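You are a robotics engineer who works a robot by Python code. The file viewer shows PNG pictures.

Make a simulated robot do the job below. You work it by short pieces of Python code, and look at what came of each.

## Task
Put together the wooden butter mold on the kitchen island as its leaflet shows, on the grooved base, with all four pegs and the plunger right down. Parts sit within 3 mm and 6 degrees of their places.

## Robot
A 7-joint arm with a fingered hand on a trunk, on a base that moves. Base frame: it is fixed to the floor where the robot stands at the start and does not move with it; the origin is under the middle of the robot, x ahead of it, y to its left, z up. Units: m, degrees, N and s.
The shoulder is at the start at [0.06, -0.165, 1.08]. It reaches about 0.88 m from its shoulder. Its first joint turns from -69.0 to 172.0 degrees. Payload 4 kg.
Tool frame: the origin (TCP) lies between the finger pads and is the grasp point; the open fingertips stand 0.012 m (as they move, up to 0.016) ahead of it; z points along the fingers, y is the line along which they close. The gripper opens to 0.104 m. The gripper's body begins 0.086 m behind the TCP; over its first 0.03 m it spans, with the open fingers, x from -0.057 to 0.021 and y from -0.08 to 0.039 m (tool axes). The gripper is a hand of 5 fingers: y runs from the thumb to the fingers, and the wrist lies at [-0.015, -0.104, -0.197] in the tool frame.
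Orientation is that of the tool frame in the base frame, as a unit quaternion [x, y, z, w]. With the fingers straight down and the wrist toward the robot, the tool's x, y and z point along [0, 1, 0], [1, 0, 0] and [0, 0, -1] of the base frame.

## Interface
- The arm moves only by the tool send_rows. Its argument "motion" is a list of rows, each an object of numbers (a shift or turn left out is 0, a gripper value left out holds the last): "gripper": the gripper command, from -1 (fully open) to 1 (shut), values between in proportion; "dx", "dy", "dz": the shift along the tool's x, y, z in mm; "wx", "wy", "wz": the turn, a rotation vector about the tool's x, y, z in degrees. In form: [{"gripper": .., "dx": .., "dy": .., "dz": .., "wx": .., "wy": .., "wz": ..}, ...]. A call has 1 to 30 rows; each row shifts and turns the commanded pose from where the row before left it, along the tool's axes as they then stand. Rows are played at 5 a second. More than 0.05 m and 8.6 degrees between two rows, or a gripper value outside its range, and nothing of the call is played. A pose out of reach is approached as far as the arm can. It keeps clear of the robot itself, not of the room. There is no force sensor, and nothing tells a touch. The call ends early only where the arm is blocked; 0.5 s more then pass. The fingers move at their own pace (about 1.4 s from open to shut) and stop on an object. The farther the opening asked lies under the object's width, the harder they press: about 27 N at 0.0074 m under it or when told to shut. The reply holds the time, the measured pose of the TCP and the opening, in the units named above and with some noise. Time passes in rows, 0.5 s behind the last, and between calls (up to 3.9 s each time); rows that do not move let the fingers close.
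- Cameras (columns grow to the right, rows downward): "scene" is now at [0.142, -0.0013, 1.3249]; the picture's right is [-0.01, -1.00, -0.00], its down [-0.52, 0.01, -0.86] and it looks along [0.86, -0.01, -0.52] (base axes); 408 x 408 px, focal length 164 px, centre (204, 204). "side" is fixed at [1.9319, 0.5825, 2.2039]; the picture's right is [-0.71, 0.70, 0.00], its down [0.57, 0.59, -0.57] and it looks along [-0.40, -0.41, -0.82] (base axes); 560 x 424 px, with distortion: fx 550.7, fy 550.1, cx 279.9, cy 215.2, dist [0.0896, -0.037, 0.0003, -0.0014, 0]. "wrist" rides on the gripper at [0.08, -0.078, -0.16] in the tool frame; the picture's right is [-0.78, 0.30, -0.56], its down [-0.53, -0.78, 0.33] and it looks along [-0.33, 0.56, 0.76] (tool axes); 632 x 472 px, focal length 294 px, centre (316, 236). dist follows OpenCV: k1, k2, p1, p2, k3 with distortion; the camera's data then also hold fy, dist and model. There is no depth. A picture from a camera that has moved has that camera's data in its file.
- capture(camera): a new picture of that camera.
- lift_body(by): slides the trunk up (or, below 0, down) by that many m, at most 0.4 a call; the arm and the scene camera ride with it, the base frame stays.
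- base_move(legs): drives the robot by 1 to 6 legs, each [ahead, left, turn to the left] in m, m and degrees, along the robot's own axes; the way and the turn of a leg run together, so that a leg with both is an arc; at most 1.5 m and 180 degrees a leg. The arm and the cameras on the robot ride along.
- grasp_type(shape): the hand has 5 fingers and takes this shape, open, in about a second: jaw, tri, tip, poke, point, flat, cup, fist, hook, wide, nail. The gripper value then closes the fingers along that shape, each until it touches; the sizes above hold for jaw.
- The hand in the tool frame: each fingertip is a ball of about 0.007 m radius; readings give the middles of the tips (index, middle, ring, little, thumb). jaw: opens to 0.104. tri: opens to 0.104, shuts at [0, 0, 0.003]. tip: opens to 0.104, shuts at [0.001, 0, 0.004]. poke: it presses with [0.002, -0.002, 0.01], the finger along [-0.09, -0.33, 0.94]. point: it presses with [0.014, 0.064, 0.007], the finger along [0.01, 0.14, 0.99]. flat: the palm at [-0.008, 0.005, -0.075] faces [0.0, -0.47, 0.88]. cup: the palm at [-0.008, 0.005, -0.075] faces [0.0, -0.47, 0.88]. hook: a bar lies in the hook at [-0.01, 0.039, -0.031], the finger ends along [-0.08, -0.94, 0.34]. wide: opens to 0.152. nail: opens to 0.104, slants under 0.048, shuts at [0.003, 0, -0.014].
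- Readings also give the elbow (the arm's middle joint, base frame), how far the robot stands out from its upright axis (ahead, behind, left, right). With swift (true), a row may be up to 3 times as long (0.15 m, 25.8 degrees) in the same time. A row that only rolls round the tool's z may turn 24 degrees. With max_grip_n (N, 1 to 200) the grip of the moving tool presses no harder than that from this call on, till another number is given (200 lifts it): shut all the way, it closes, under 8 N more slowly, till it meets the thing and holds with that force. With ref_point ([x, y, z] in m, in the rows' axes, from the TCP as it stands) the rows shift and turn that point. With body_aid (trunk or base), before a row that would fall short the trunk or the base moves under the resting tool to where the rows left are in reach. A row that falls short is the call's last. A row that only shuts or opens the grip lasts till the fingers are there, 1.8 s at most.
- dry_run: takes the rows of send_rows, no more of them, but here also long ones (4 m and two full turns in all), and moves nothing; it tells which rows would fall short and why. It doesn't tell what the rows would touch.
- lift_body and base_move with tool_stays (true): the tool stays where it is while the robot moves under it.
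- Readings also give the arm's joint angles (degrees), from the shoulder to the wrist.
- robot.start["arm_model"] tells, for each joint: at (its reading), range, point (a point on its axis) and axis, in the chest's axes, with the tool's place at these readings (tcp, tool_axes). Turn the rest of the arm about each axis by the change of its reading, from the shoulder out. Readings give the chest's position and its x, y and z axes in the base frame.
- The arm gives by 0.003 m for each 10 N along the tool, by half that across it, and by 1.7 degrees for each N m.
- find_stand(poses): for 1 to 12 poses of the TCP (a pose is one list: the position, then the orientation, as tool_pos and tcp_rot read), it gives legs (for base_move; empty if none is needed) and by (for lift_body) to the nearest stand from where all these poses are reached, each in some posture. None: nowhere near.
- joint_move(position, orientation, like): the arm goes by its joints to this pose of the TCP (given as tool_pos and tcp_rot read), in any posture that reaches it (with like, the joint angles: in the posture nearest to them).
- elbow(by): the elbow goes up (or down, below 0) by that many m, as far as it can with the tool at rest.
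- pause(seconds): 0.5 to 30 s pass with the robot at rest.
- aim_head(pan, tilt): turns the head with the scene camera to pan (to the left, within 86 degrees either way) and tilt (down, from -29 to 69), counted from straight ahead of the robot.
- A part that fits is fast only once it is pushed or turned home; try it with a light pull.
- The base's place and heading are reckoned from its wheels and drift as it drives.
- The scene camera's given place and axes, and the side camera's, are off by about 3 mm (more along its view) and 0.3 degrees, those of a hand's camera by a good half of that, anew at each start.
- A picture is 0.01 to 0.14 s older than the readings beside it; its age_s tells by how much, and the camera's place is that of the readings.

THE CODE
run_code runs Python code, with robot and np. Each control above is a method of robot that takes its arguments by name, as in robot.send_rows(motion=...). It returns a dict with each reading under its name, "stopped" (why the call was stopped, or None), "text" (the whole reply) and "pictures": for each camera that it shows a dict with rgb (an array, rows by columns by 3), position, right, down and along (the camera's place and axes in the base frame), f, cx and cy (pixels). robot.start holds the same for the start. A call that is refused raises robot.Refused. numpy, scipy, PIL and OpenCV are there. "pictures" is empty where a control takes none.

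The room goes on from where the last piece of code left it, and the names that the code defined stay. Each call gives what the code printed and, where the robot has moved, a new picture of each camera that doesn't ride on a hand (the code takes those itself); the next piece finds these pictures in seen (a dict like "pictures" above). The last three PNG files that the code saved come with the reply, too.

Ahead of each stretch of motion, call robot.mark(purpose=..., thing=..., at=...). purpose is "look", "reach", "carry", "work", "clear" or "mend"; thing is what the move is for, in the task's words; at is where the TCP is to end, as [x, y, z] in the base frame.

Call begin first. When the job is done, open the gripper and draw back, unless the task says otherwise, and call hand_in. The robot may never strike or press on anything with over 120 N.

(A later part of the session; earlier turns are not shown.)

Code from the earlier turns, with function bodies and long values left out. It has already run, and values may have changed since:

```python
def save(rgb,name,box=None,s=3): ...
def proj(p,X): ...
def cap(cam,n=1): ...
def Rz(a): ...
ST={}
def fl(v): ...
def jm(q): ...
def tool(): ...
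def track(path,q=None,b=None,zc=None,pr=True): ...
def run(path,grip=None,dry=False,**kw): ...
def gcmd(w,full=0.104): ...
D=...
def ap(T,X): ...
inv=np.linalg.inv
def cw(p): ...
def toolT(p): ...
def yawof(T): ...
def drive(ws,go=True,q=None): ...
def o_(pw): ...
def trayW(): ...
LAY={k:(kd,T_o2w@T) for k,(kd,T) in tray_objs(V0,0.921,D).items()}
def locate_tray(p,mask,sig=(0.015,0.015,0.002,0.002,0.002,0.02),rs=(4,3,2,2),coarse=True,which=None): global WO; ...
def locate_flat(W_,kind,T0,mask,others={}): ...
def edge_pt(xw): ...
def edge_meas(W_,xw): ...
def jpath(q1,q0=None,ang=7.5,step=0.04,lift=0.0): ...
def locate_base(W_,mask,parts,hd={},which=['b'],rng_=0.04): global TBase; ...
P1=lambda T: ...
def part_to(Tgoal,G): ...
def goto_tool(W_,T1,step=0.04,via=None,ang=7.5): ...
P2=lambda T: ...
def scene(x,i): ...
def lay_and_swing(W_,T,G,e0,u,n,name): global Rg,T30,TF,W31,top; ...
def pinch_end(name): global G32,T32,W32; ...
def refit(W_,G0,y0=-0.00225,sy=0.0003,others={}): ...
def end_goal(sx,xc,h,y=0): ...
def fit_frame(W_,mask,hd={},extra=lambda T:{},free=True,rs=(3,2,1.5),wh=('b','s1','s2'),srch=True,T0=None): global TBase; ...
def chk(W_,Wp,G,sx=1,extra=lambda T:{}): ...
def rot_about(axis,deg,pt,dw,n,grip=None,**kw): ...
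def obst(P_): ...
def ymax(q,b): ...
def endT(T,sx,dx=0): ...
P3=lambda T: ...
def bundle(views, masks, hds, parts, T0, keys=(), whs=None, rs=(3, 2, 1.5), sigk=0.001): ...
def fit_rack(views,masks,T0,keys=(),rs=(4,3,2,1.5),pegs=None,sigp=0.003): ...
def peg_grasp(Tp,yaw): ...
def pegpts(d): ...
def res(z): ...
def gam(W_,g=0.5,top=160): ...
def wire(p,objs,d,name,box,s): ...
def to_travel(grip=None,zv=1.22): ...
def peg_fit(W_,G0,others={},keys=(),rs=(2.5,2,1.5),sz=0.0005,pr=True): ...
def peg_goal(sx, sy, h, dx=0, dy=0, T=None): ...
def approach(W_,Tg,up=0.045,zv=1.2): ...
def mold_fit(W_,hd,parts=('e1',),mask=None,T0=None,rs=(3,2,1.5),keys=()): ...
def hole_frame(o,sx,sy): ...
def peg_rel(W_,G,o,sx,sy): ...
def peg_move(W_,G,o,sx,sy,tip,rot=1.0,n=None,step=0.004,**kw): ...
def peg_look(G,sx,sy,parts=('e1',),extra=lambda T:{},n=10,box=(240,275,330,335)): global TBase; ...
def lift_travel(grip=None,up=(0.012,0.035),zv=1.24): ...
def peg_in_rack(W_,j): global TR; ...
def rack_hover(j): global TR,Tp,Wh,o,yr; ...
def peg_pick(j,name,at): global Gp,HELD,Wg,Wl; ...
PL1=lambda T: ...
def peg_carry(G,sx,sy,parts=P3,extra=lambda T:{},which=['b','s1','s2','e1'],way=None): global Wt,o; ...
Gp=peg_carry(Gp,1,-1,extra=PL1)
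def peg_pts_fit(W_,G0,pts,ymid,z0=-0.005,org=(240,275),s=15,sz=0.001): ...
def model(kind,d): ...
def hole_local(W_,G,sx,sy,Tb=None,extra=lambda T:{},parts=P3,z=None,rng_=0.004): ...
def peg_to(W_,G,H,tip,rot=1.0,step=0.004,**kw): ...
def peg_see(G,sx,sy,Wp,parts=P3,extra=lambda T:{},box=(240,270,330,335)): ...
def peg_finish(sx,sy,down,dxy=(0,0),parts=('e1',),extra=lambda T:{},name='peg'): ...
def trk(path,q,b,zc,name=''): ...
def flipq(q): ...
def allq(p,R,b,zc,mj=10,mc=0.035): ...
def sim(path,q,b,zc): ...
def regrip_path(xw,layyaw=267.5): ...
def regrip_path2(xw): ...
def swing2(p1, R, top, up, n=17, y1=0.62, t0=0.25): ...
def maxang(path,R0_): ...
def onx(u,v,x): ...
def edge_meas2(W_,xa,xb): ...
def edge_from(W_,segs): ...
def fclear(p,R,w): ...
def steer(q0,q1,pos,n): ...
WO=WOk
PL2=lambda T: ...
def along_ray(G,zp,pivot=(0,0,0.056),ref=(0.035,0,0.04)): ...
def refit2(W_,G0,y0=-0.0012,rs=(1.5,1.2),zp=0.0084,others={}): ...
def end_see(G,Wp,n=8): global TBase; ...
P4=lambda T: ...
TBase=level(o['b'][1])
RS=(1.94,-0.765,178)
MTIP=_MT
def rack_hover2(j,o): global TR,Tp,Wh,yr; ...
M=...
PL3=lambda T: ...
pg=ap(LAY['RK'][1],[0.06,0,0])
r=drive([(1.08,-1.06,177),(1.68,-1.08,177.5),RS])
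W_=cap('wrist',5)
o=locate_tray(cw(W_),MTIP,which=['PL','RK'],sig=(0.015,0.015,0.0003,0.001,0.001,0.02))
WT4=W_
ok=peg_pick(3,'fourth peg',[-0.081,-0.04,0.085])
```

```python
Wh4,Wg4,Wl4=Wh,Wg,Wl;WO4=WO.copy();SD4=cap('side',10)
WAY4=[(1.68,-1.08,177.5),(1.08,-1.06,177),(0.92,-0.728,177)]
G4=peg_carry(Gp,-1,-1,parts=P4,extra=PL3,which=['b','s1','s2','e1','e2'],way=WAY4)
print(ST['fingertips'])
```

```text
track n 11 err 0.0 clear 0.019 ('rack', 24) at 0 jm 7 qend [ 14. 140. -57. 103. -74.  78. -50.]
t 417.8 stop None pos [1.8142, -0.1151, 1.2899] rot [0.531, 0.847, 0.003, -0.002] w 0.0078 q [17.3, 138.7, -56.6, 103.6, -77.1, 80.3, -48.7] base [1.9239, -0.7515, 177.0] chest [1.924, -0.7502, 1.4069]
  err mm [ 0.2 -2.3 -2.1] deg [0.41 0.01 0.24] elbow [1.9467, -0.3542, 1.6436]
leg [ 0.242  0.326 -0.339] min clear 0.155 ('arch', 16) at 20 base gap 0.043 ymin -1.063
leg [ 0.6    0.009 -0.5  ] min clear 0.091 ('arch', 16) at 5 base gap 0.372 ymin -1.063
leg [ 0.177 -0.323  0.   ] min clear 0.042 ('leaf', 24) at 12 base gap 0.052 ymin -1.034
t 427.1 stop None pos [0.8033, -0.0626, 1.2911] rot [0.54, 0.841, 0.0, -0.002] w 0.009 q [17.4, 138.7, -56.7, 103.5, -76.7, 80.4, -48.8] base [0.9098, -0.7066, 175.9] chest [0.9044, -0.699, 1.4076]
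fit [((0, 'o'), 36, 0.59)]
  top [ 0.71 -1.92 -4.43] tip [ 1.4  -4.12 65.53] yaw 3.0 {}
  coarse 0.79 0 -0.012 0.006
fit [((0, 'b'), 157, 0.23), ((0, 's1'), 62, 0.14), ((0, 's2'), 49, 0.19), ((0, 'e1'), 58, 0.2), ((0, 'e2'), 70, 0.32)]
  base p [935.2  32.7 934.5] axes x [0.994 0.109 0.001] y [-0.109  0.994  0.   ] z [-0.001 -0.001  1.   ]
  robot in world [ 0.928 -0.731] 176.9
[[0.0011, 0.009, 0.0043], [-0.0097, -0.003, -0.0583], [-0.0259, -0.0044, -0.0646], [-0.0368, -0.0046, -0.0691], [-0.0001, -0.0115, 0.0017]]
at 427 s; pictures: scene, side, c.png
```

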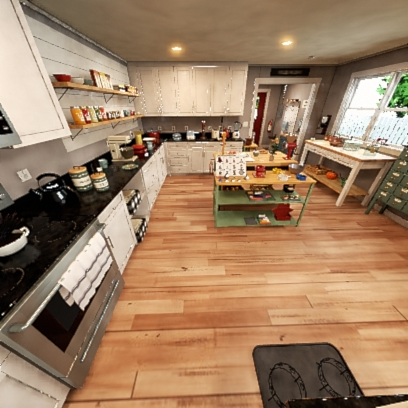

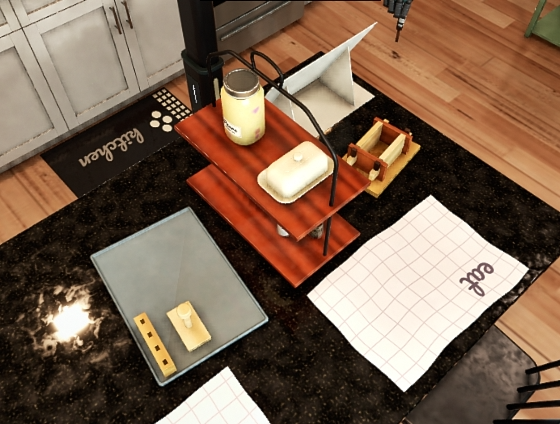

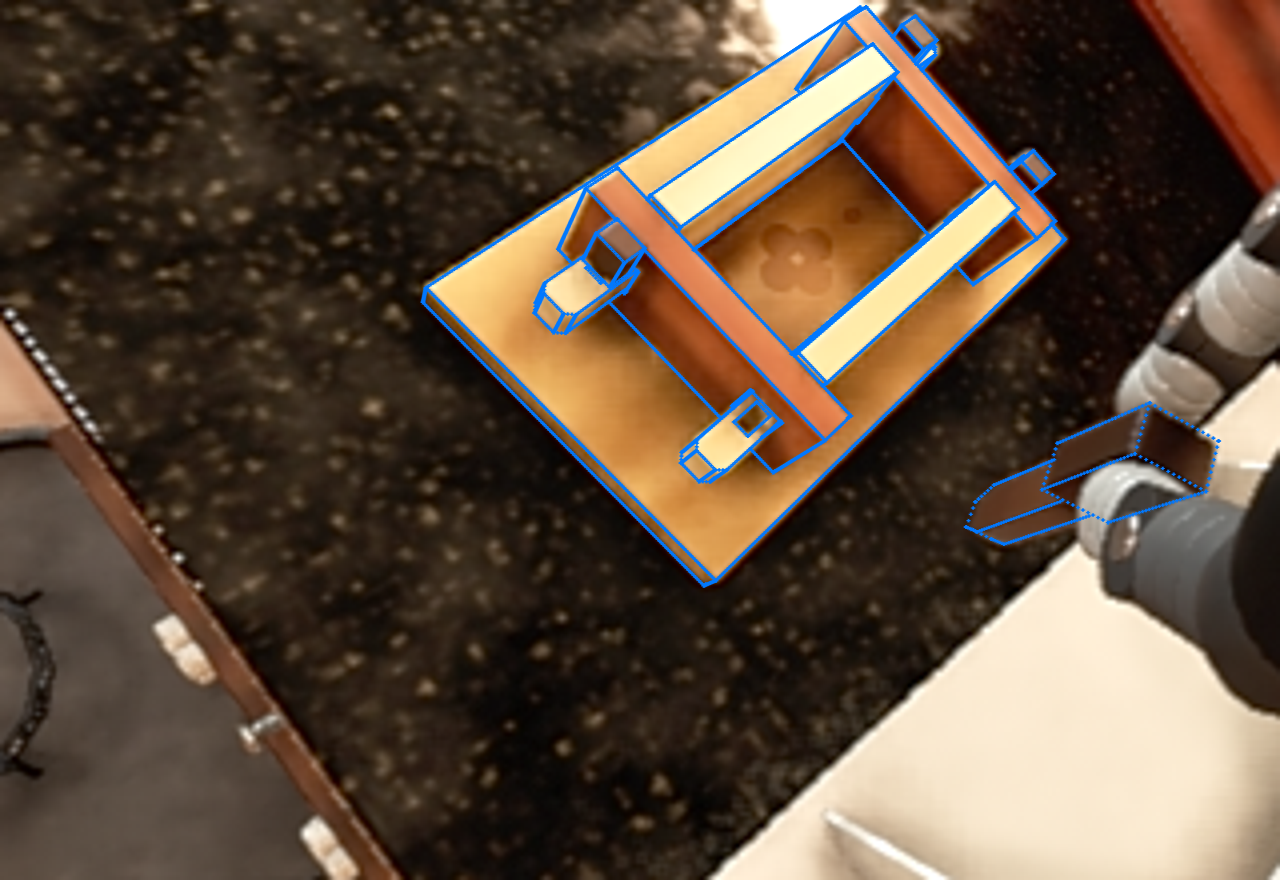

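```python
path=approach(Wt,part_to(peg_goal(-1,-1,0.006,dx=0.003),G4));qs=track(path)
if min(jm(q) for q in qs)>3:
    run(path);W4,G4b,o4,E4=peg_look(G4,-1,-1,parts=('e1','e2'),extra=PL3);print(ST['fingertips'])
    save(np.clip((gam(W4,0.5)['rgb'].clip(0,255)-40)*1.7,0,255),'b.png',(240,275,330,335),15)
    for k,v in M.items(): print(k,np.round((proj(cw(W4),ap(toolT(W4)@G4b,np.array([v])))[0]-[240,275])*15))
```

```text
track n 10 err 0.0001 clear 0.068 ('counter', 24) at 9 jm 11 qend [ 10. 106. -70.  80. -79.  71. -31.]
t 430.0 stop None pos [0.8575, -0.0145, 1.0551] rot [0.686, 0.727, 0.007, 0.013] w 0.0091 q [9.6, 107.0, -70.0, 80.2, -78.8, 70.1, -31.6] base [0.9097, -0.7064, 175.9] chest [0.9053, -0.6992, 1.4085]
  err mm [2.3 1.9 1.4] deg [ 0.1  -0.04  0.03] elbow [0.8854, -0.2076, 1.4896]
fit [((0, 'o'), 34, 0.22)]
  top [ 0.77 -2.19 -4.38] tip [ 0.56 -3.53 65.61] yaw 3.1 {}
fit [((0, 'b'), 237, 0.12), ((0, 's1'), 108, 0.25), ((0, 's2'), 115, 0.15), ((0, 'e1'), 110, 0.06), ((0, 'e2'), 137, 0.33)]
base [935.6  31.5 932.3] [ 0.01 -0.01  6.31]
{}
parts dx,dy,yaw [[0.34, 0.22, 0.09], [-0.45, 0.27, 0.21], [0.03, 0.46, -0.43], [0.02, -0.99, -0.4]]
cams [[-0.0, -0.03, -0.06, -0.07, 0.01, -0.05]]
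  tip vs hole [-2.94  0.81  8.16] head foot [-3.18  1.43 48.16] deg [-0.88 -0.35 -0.16]
[[0.0011, 0.009, 0.0043], [-0.0097, -0.003, -0.0583], [-0.0259, -0.0044, -0.0646], [-0.0368, -0.0046, -0.0691], [-0.0001, -0.0115, 0.0017]]
ht [998. 127.]
hb [957. 266.]
tu [442. 392.]
tip [374. 454.]
tl [479. 614.]
tm [340. 549.]
hf [671. 239.]
at 430 s; pictures: scene, side, a.png, b.png
```

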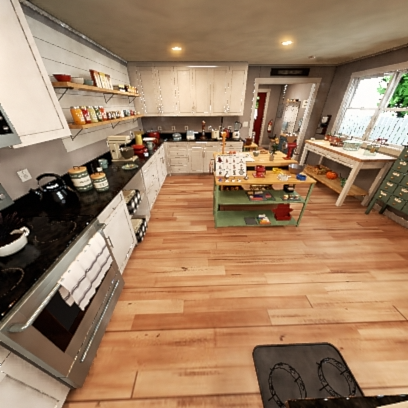

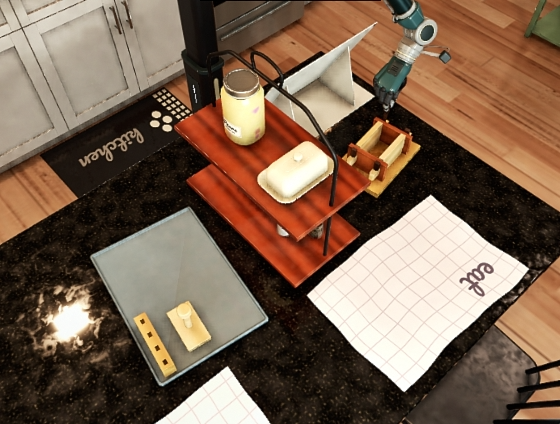

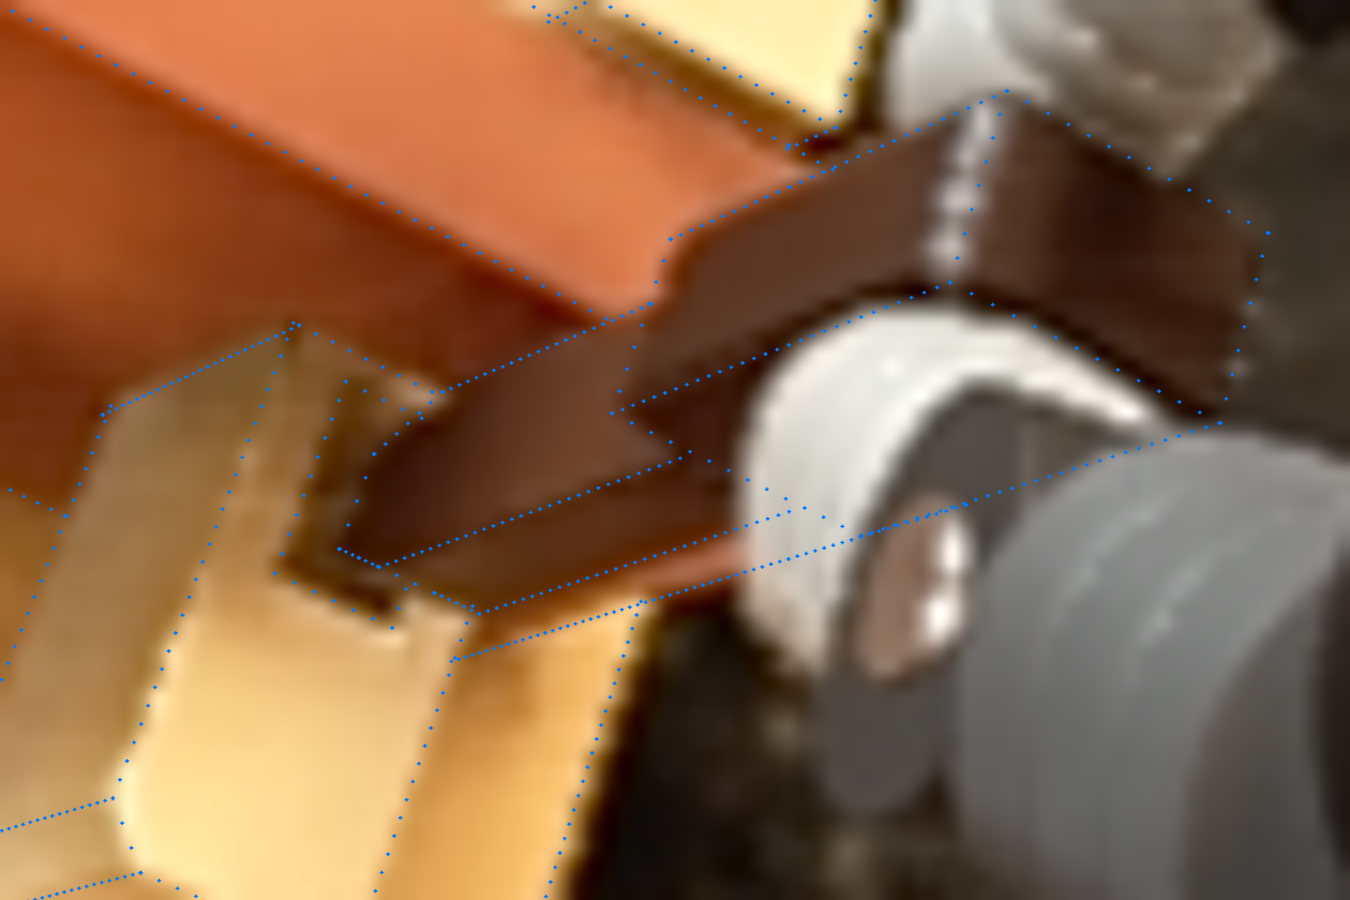

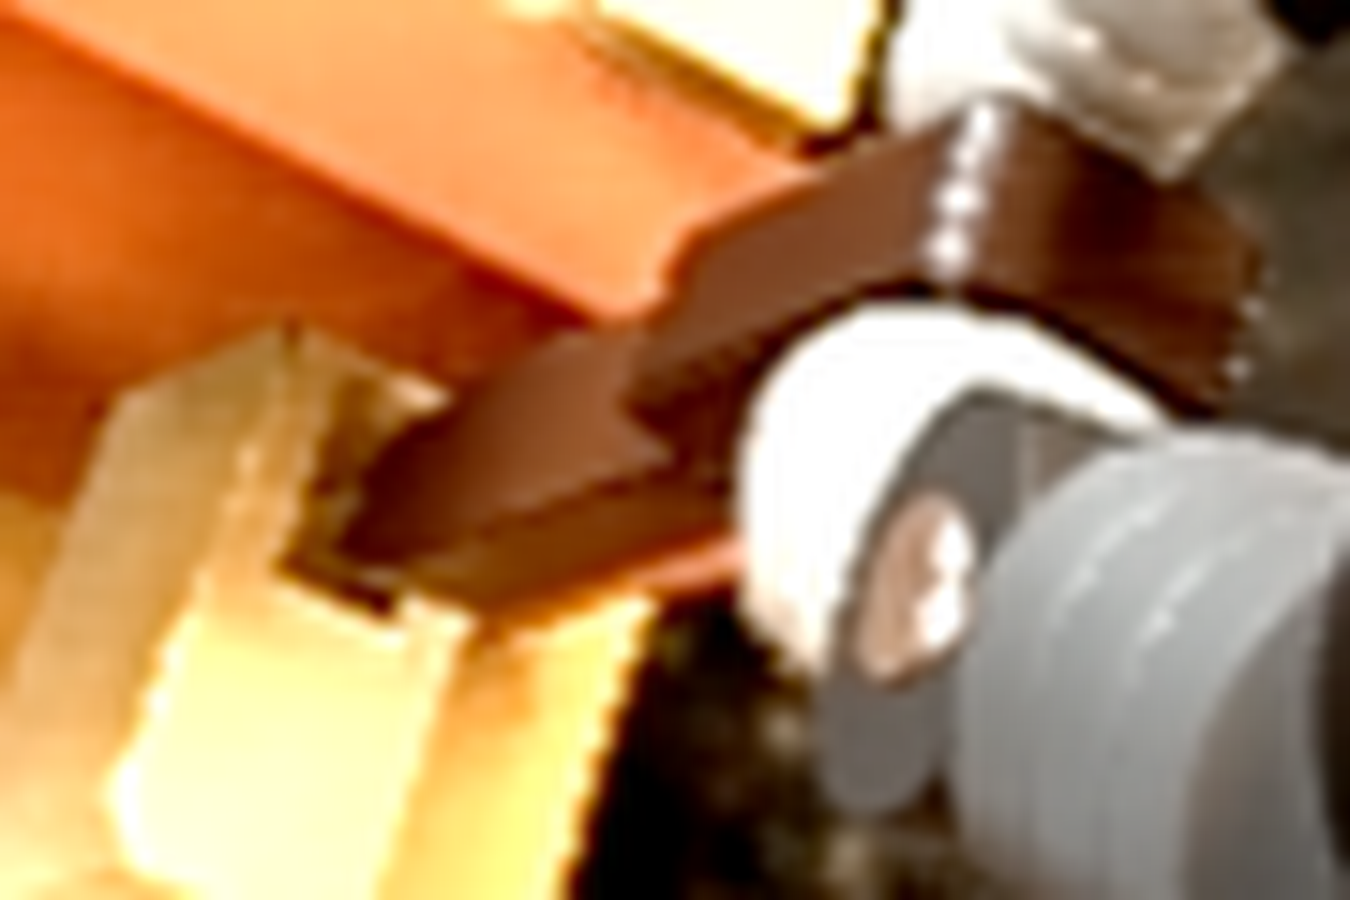

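```python
G4c=peg_pts_fit(W4,G4b,dict(ht=(986,114),hb=(944,264),tu=(443,397),tip=(374,460),tm=(341,549),tl=(483,611)),-0.0012)
H4,oc=hole_local(W4,G4c,-1,-1,parts=P4)
wire(cw(gam(W4,0.7)),{k:oc[k] for k in 'to'},D,'a.png',(240,275,330,335),15)
```

```text
res [-0.1  0.3  0.2 -0.4 -0.1 -0.2  0.1 -0.2  0.1  0.2  0.   0.2] top [ 1.25 -1.75 -3.99] tip [ 0.26 -3.43 65.99] yaw 4.4
  shift [ 0.8 -0.1] tip vs hole [-2.57  0.3   7.05] head foot [-2.66  1.3  47.04] deg [-1.43 -0.11  1.37]
at 430 s; pictures: a.png
```

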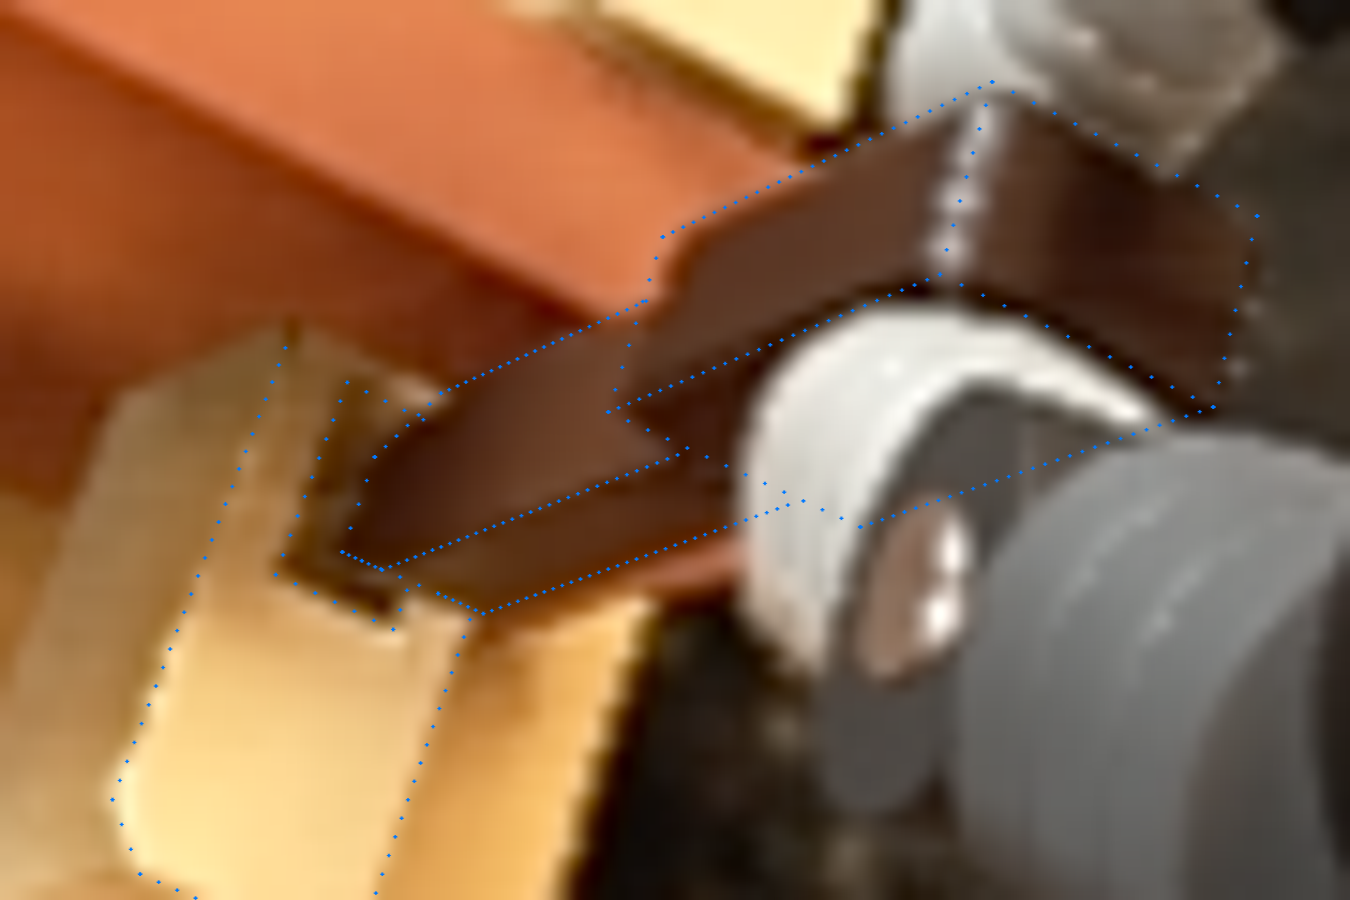

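```python
peg_to(W4,G4c,H4,[-0.0003,-0.0002,0.0015],rot=0.6)
W4b,H4b=peg_see(G4c,-1,-1,W4,parts=P4)
```

```text
t 430.8 stop None pos [0.8608, -0.0161, 1.0487] rot [0.691, 0.723, 0.011, 0.01] w 0.0091 q [9.3, 106.7, -70.5, 80.5, -78.9, 69.3, -30.1] base [0.9097, -0.7064, 175.9] chest [0.9053, -0.6992, 1.4085]
  err mm [ 0.8 -0.4 -0.8] deg [-0.27 -0.23  0.1 ] elbow [0.8861, -0.2057, 1.4873]
  shift [ 0.1 -0.6] tip vs hole [ 0.18 -0.25  2.78] head foot [-0.05  0.26 42.77] deg [-0.72 -0.33  0.62]
at 431 s; pictures: scene, side, a.png, b.png
```

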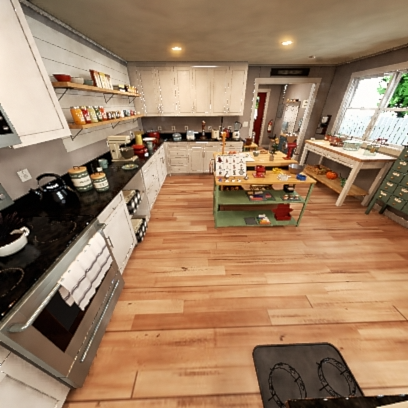

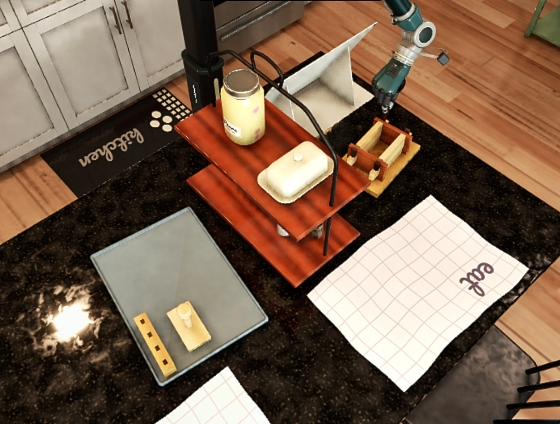

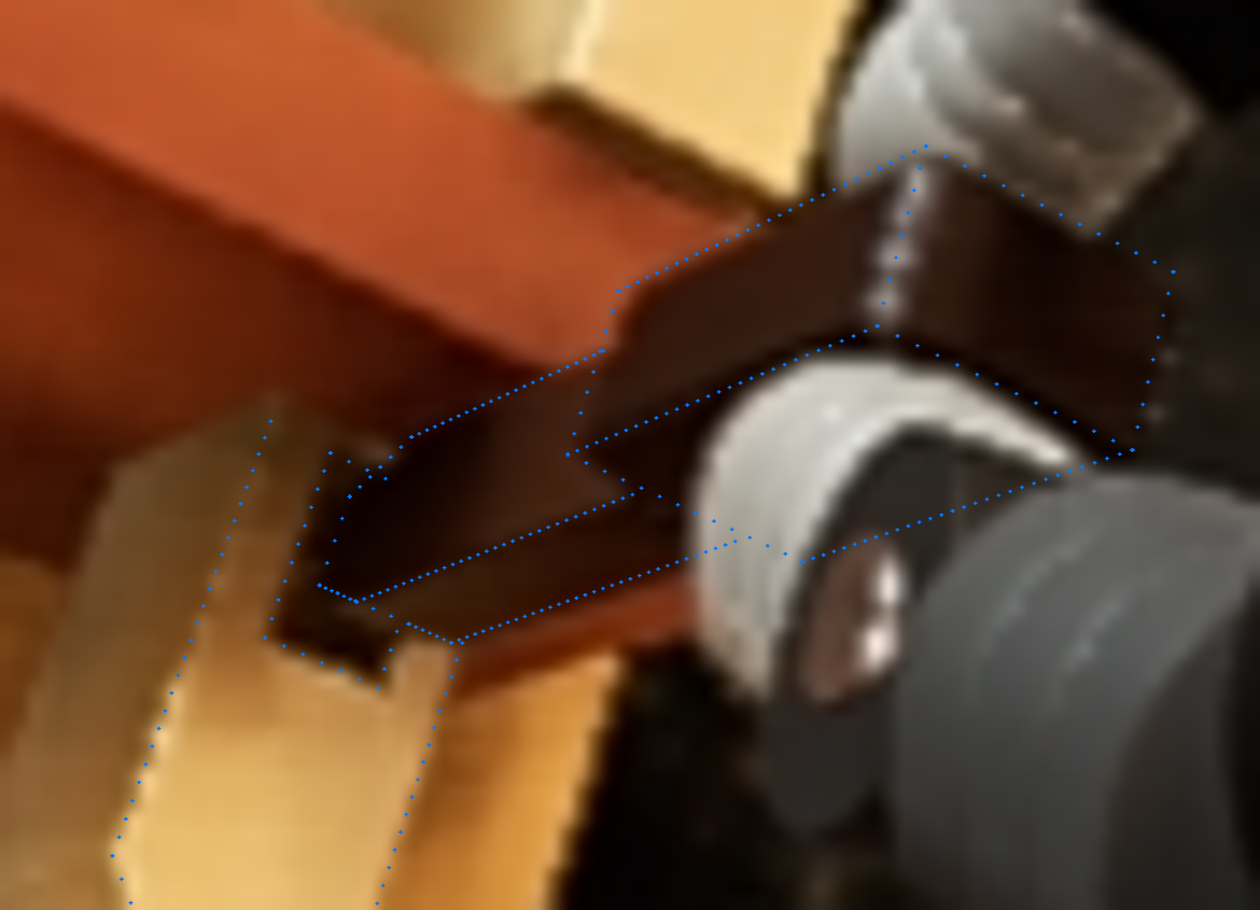

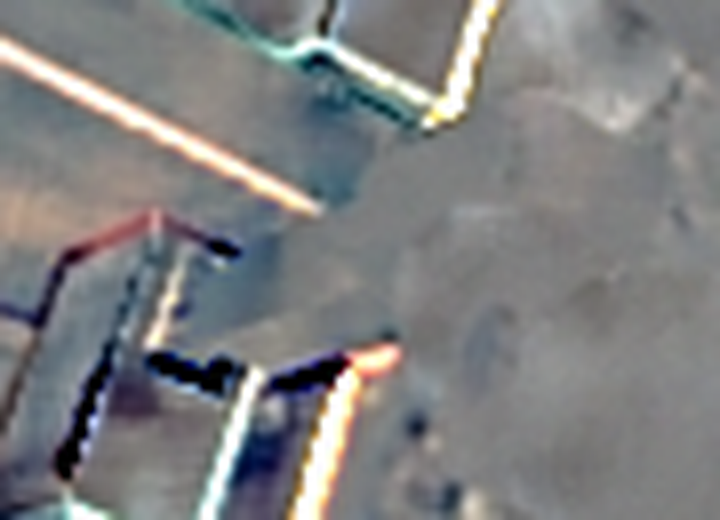

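```python
Lb=Rz(yawof(TBase));p,R=tool();d0=Lb@[-0.0005,0.0002,0]
run([(p+d0+[0,0,-0.0005],R),(p+d0+[0,0,-0.002],R),(p+d0+[0,0,-0.005],R),(p+d0+[0,0,-0.0085],R)])
print(ST['fingertips']);W4c,H4c=peg_see(G4c,-1,-1,W4b,parts=P4)
```

```text
t 432.0 stop None pos [0.8593, -0.0164, 1.0394] rot [0.691, 0.723, 0.011, 0.01] w 0.009 q [9.0, 105.4, -70.4, 79.6, -79.4, 69.0, -29.8] base [0.9097, -0.7064, 175.9] chest [0.9053, -0.6991, 1.4085]
  err mm [-1.  -0.4 -0.8] deg [0. 0. 0.] elbow [0.8837, -0.2065, 1.4819]
[[0.0011, 0.009, 0.0043], [-0.0097, -0.003, -0.0583], [-0.0259, -0.0044, -0.0646], [-0.0368, -0.0046, -0.0691], [-0.0001, -0.0115, 0.0017]]
  shift [ 0.7 -0.9] tip vs hole [-0.5  -0.6  -6.64] head foot [-0.73 -0.1  33.35] deg [-0.71 -0.32  0.67]
at 432 s; pictures: scene, side, a.png, b.png
```

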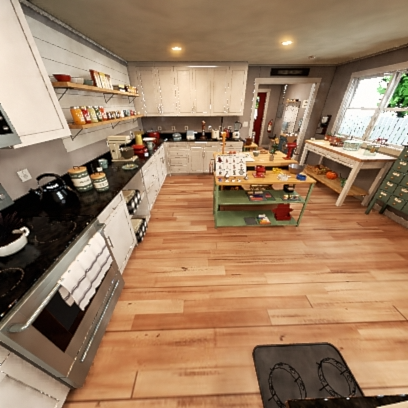

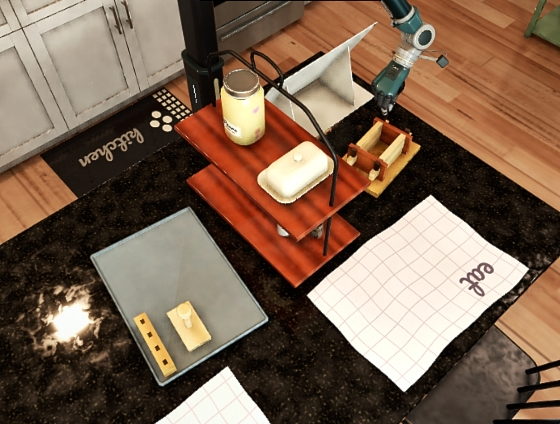

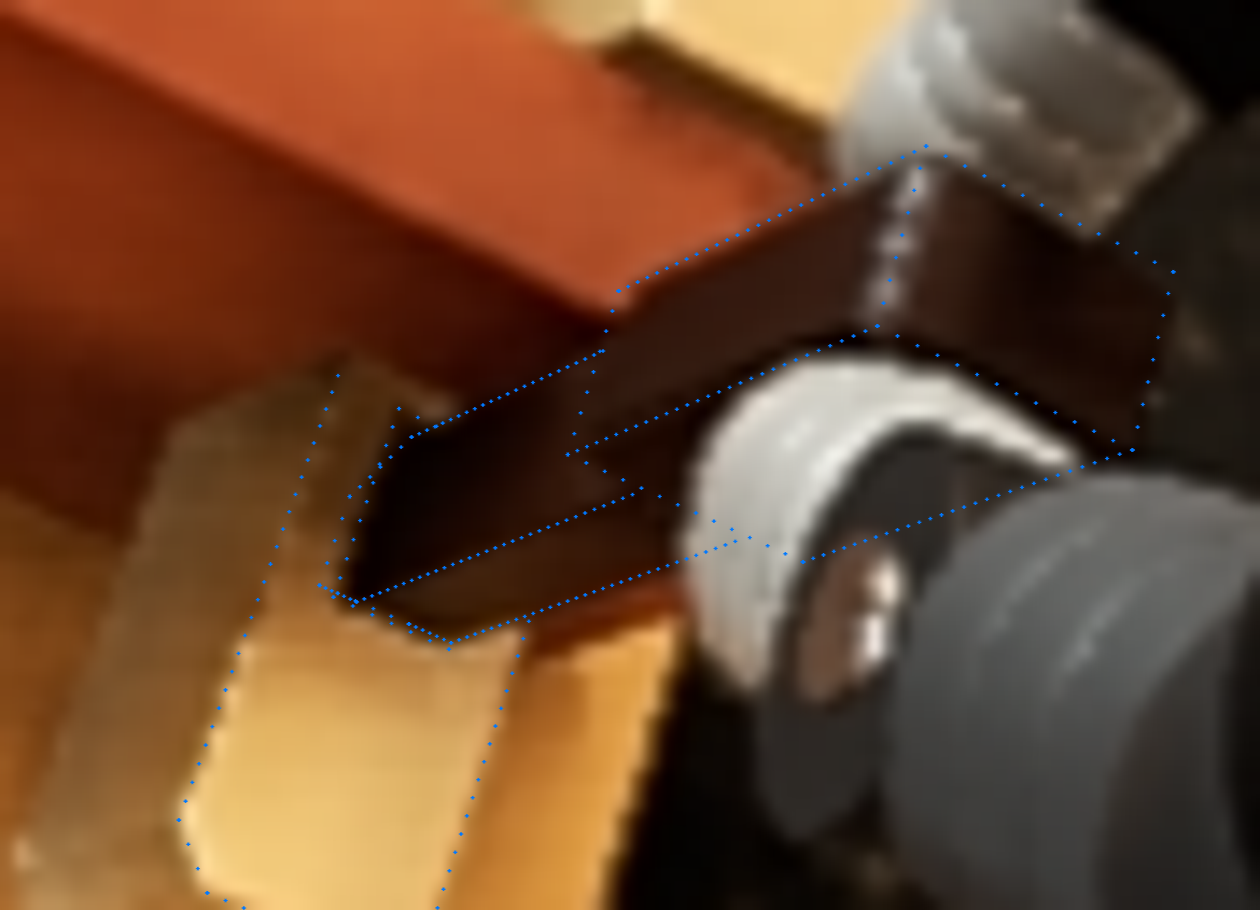

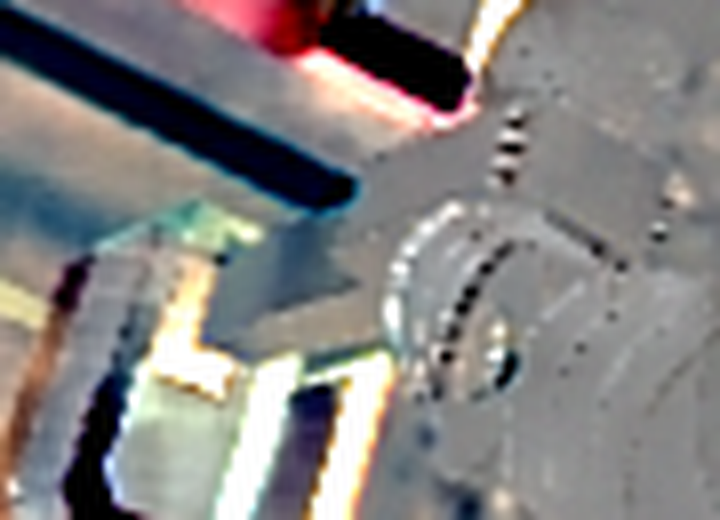

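```python
W4d=peg_finish(-1,-1,0.0205,(0.0006,0.0001),parts=('e1','e2'),extra=PL3,name='fourth peg')
```

```text
t 433.3 stop None pos [0.8606, -0.0153, 1.0189] rot [0.691, 0.723, 0.011, 0.01] w 0.009 q [8.4, 102.4, -70.5, 77.3, -80.2, 68.0, -29.3] base [0.9097, -0.7064, 175.9] chest [0.9053, -0.6992, 1.4085]
  err mm [ 0.7  0.9 -0. ] deg [0. 0. 0.] elbow [0.8802, -0.1998, 1.4636]
[[0.0011, 0.009, 0.0043], [-0.0097, -0.003, -0.0583], [-0.0259, -0.0044, -0.0646], [-0.0368, -0.0046, -0.0691], [-0.0001, -0.0115, 0.0017]]
t 435.6 stop None pos [0.8597, -0.017, 1.0546] rot [0.691, 0.723, 0.011, 0.01] w 0.0155 q [8.9, 107.4, -70.1, 80.8, -78.5, 69.4, -30.4] base [0.9097, -0.7064, 175.9] chest [0.9053, -0.6995, 1.4085]
  err mm [-0.9 -1.7  0.7] deg [0. 0. 0.] elbow [0.8867, -0.2077, 1.4896]
at 436 s; pictures: scene, side, a.png, b.png
```

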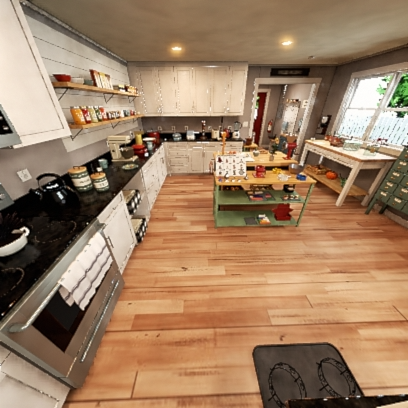

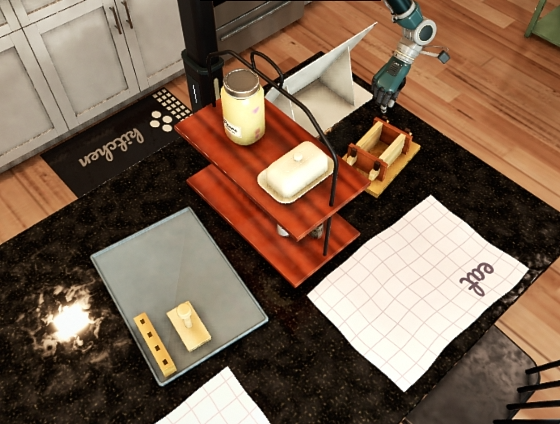

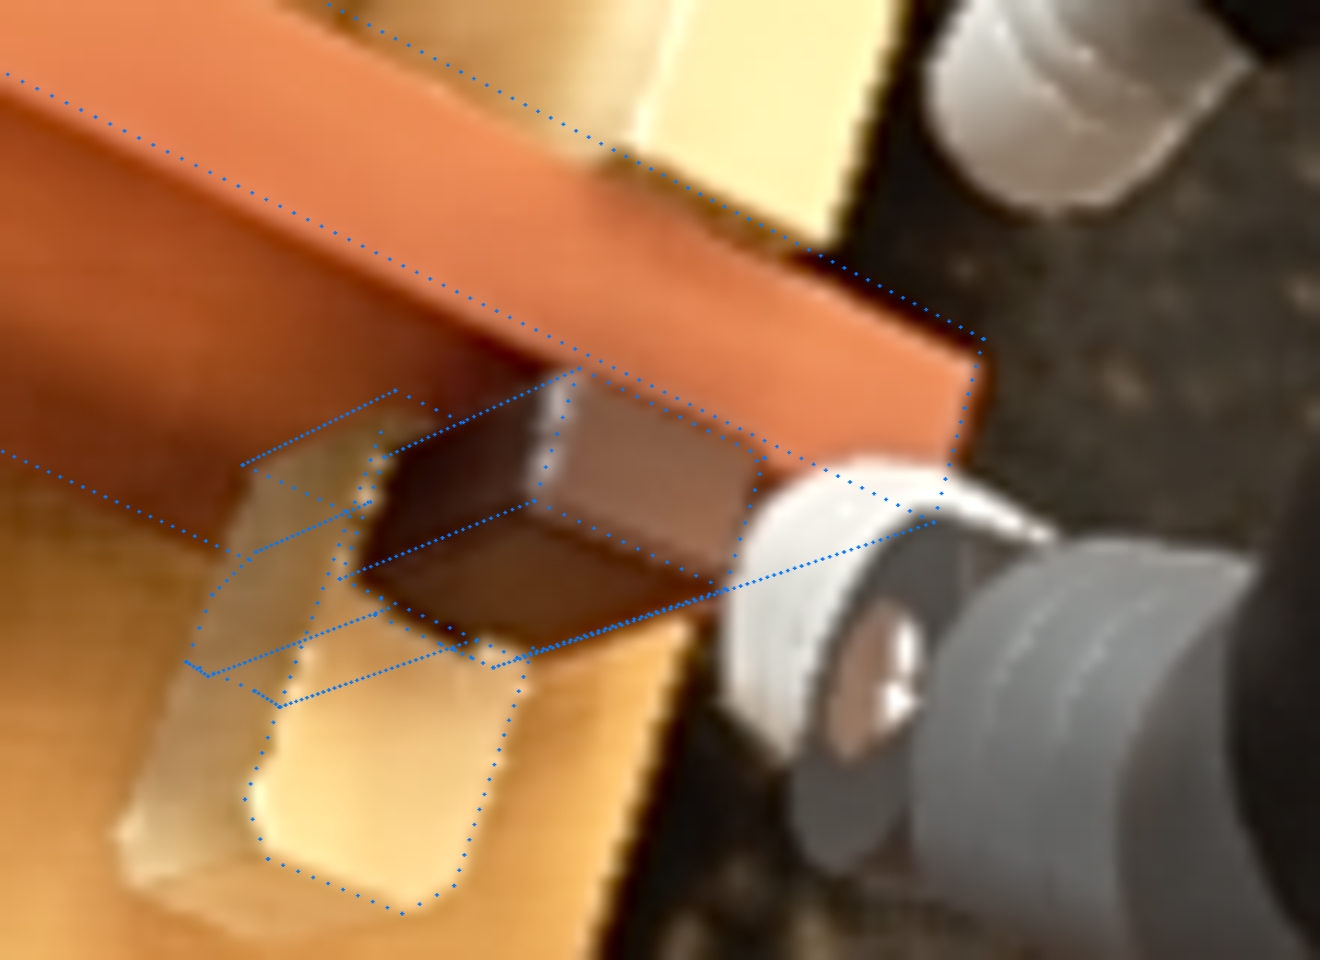

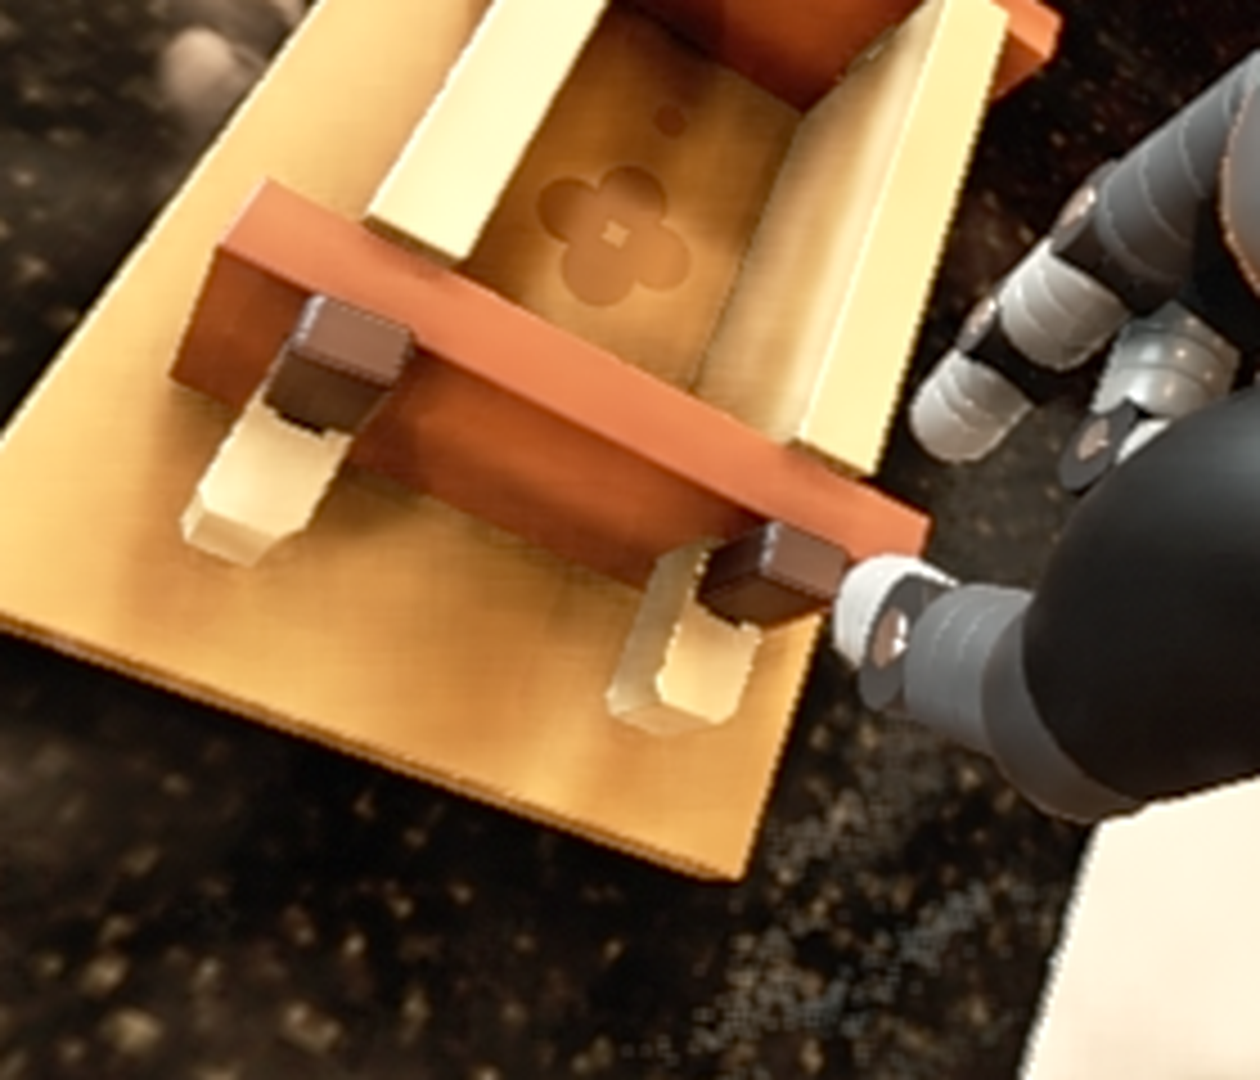

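```python
HELD=np.zeros((0,4))
PL4=lambda T:dict(PL3(T),g4=('peg',peg_goal(-1,-1,-0.040,T=T)))
ims=[]
for W_ in (Wg4,Wl4,WT4):
    u=proj(cw(W_),ap(inv(WO4)@LAY['PL'][1],np.array([[0,0,0.03]])))[0];print(u)
save(gam(Wg4,0.9)['rgb'].clip(0,255),'a.png',(0,170,260,472),4)
save(gam(Wl4,0.9)['rgb'].clip(0,255),'b.png',(0,170,260,472),4)
save(gam(WT4,0.9)['rgb'].clip(0,255),'c.png',(0,170,200,372),5)
print(LAY['PL'],D)
```

```text
[108.8261 333.1157]
[106.0859 339.3228]
[ 37.5359 294.2047]
('plunger', array([[ 0.1836, -0.983 ,  0.    ,  1.7026],
       [ 0.983 ,  0.1836,  0.    ,  0.0282],
       [ 0.    ,  0.    ,  1.    ,  0.921 ],
       [ 0.    ,  0.    ,  0.    ,  1.    ]])) {'L': 0.12, 'H': 0.08, 'T': 0.016, 'TL': 0.044031405059005366, 't0': 0.027, 't1': 0.053, 'h0': 0.015112739443131415, 'h1': 0.026669352915487547, 'hw': 0.007638145137597073, 'EL': 0.128, 'EH': 0.07, 'ET': 0.014, 'MS': 0.08, 'MW': 0.0178, 'm0': 0.021, 'm1': 0.049, 'BL': 0.24, 'BW': 0.16, 'BT': 0.02, 'GS': 0.08, 'GW': 0.0178, 'GL': 0.1216, 'GD': 0.005, 'PL': 0.118, 'PW': 0.06, 'PT': np.float64(0.010915757716847737), 'KR': 0.017, 'K0': 0.066, 'K1': 0.08, 'SR': 0.007, 'RL': 0.1568, 'RW': 0.0298, 'RH': 0.0424, 'RP': 0.0399, 'ga': 0.009, 'gb': 0.0142, 'gh': 0.03, 'sa': 0.01, 'sb': 0.0062, 'sl': 0.04, 'ch': 0.0029163950738146016, 'tc': 0.007, 'ta': 0.0055, 'tb': 0.006}
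at 436 s; pictures: a.png, b.png, c.png
```

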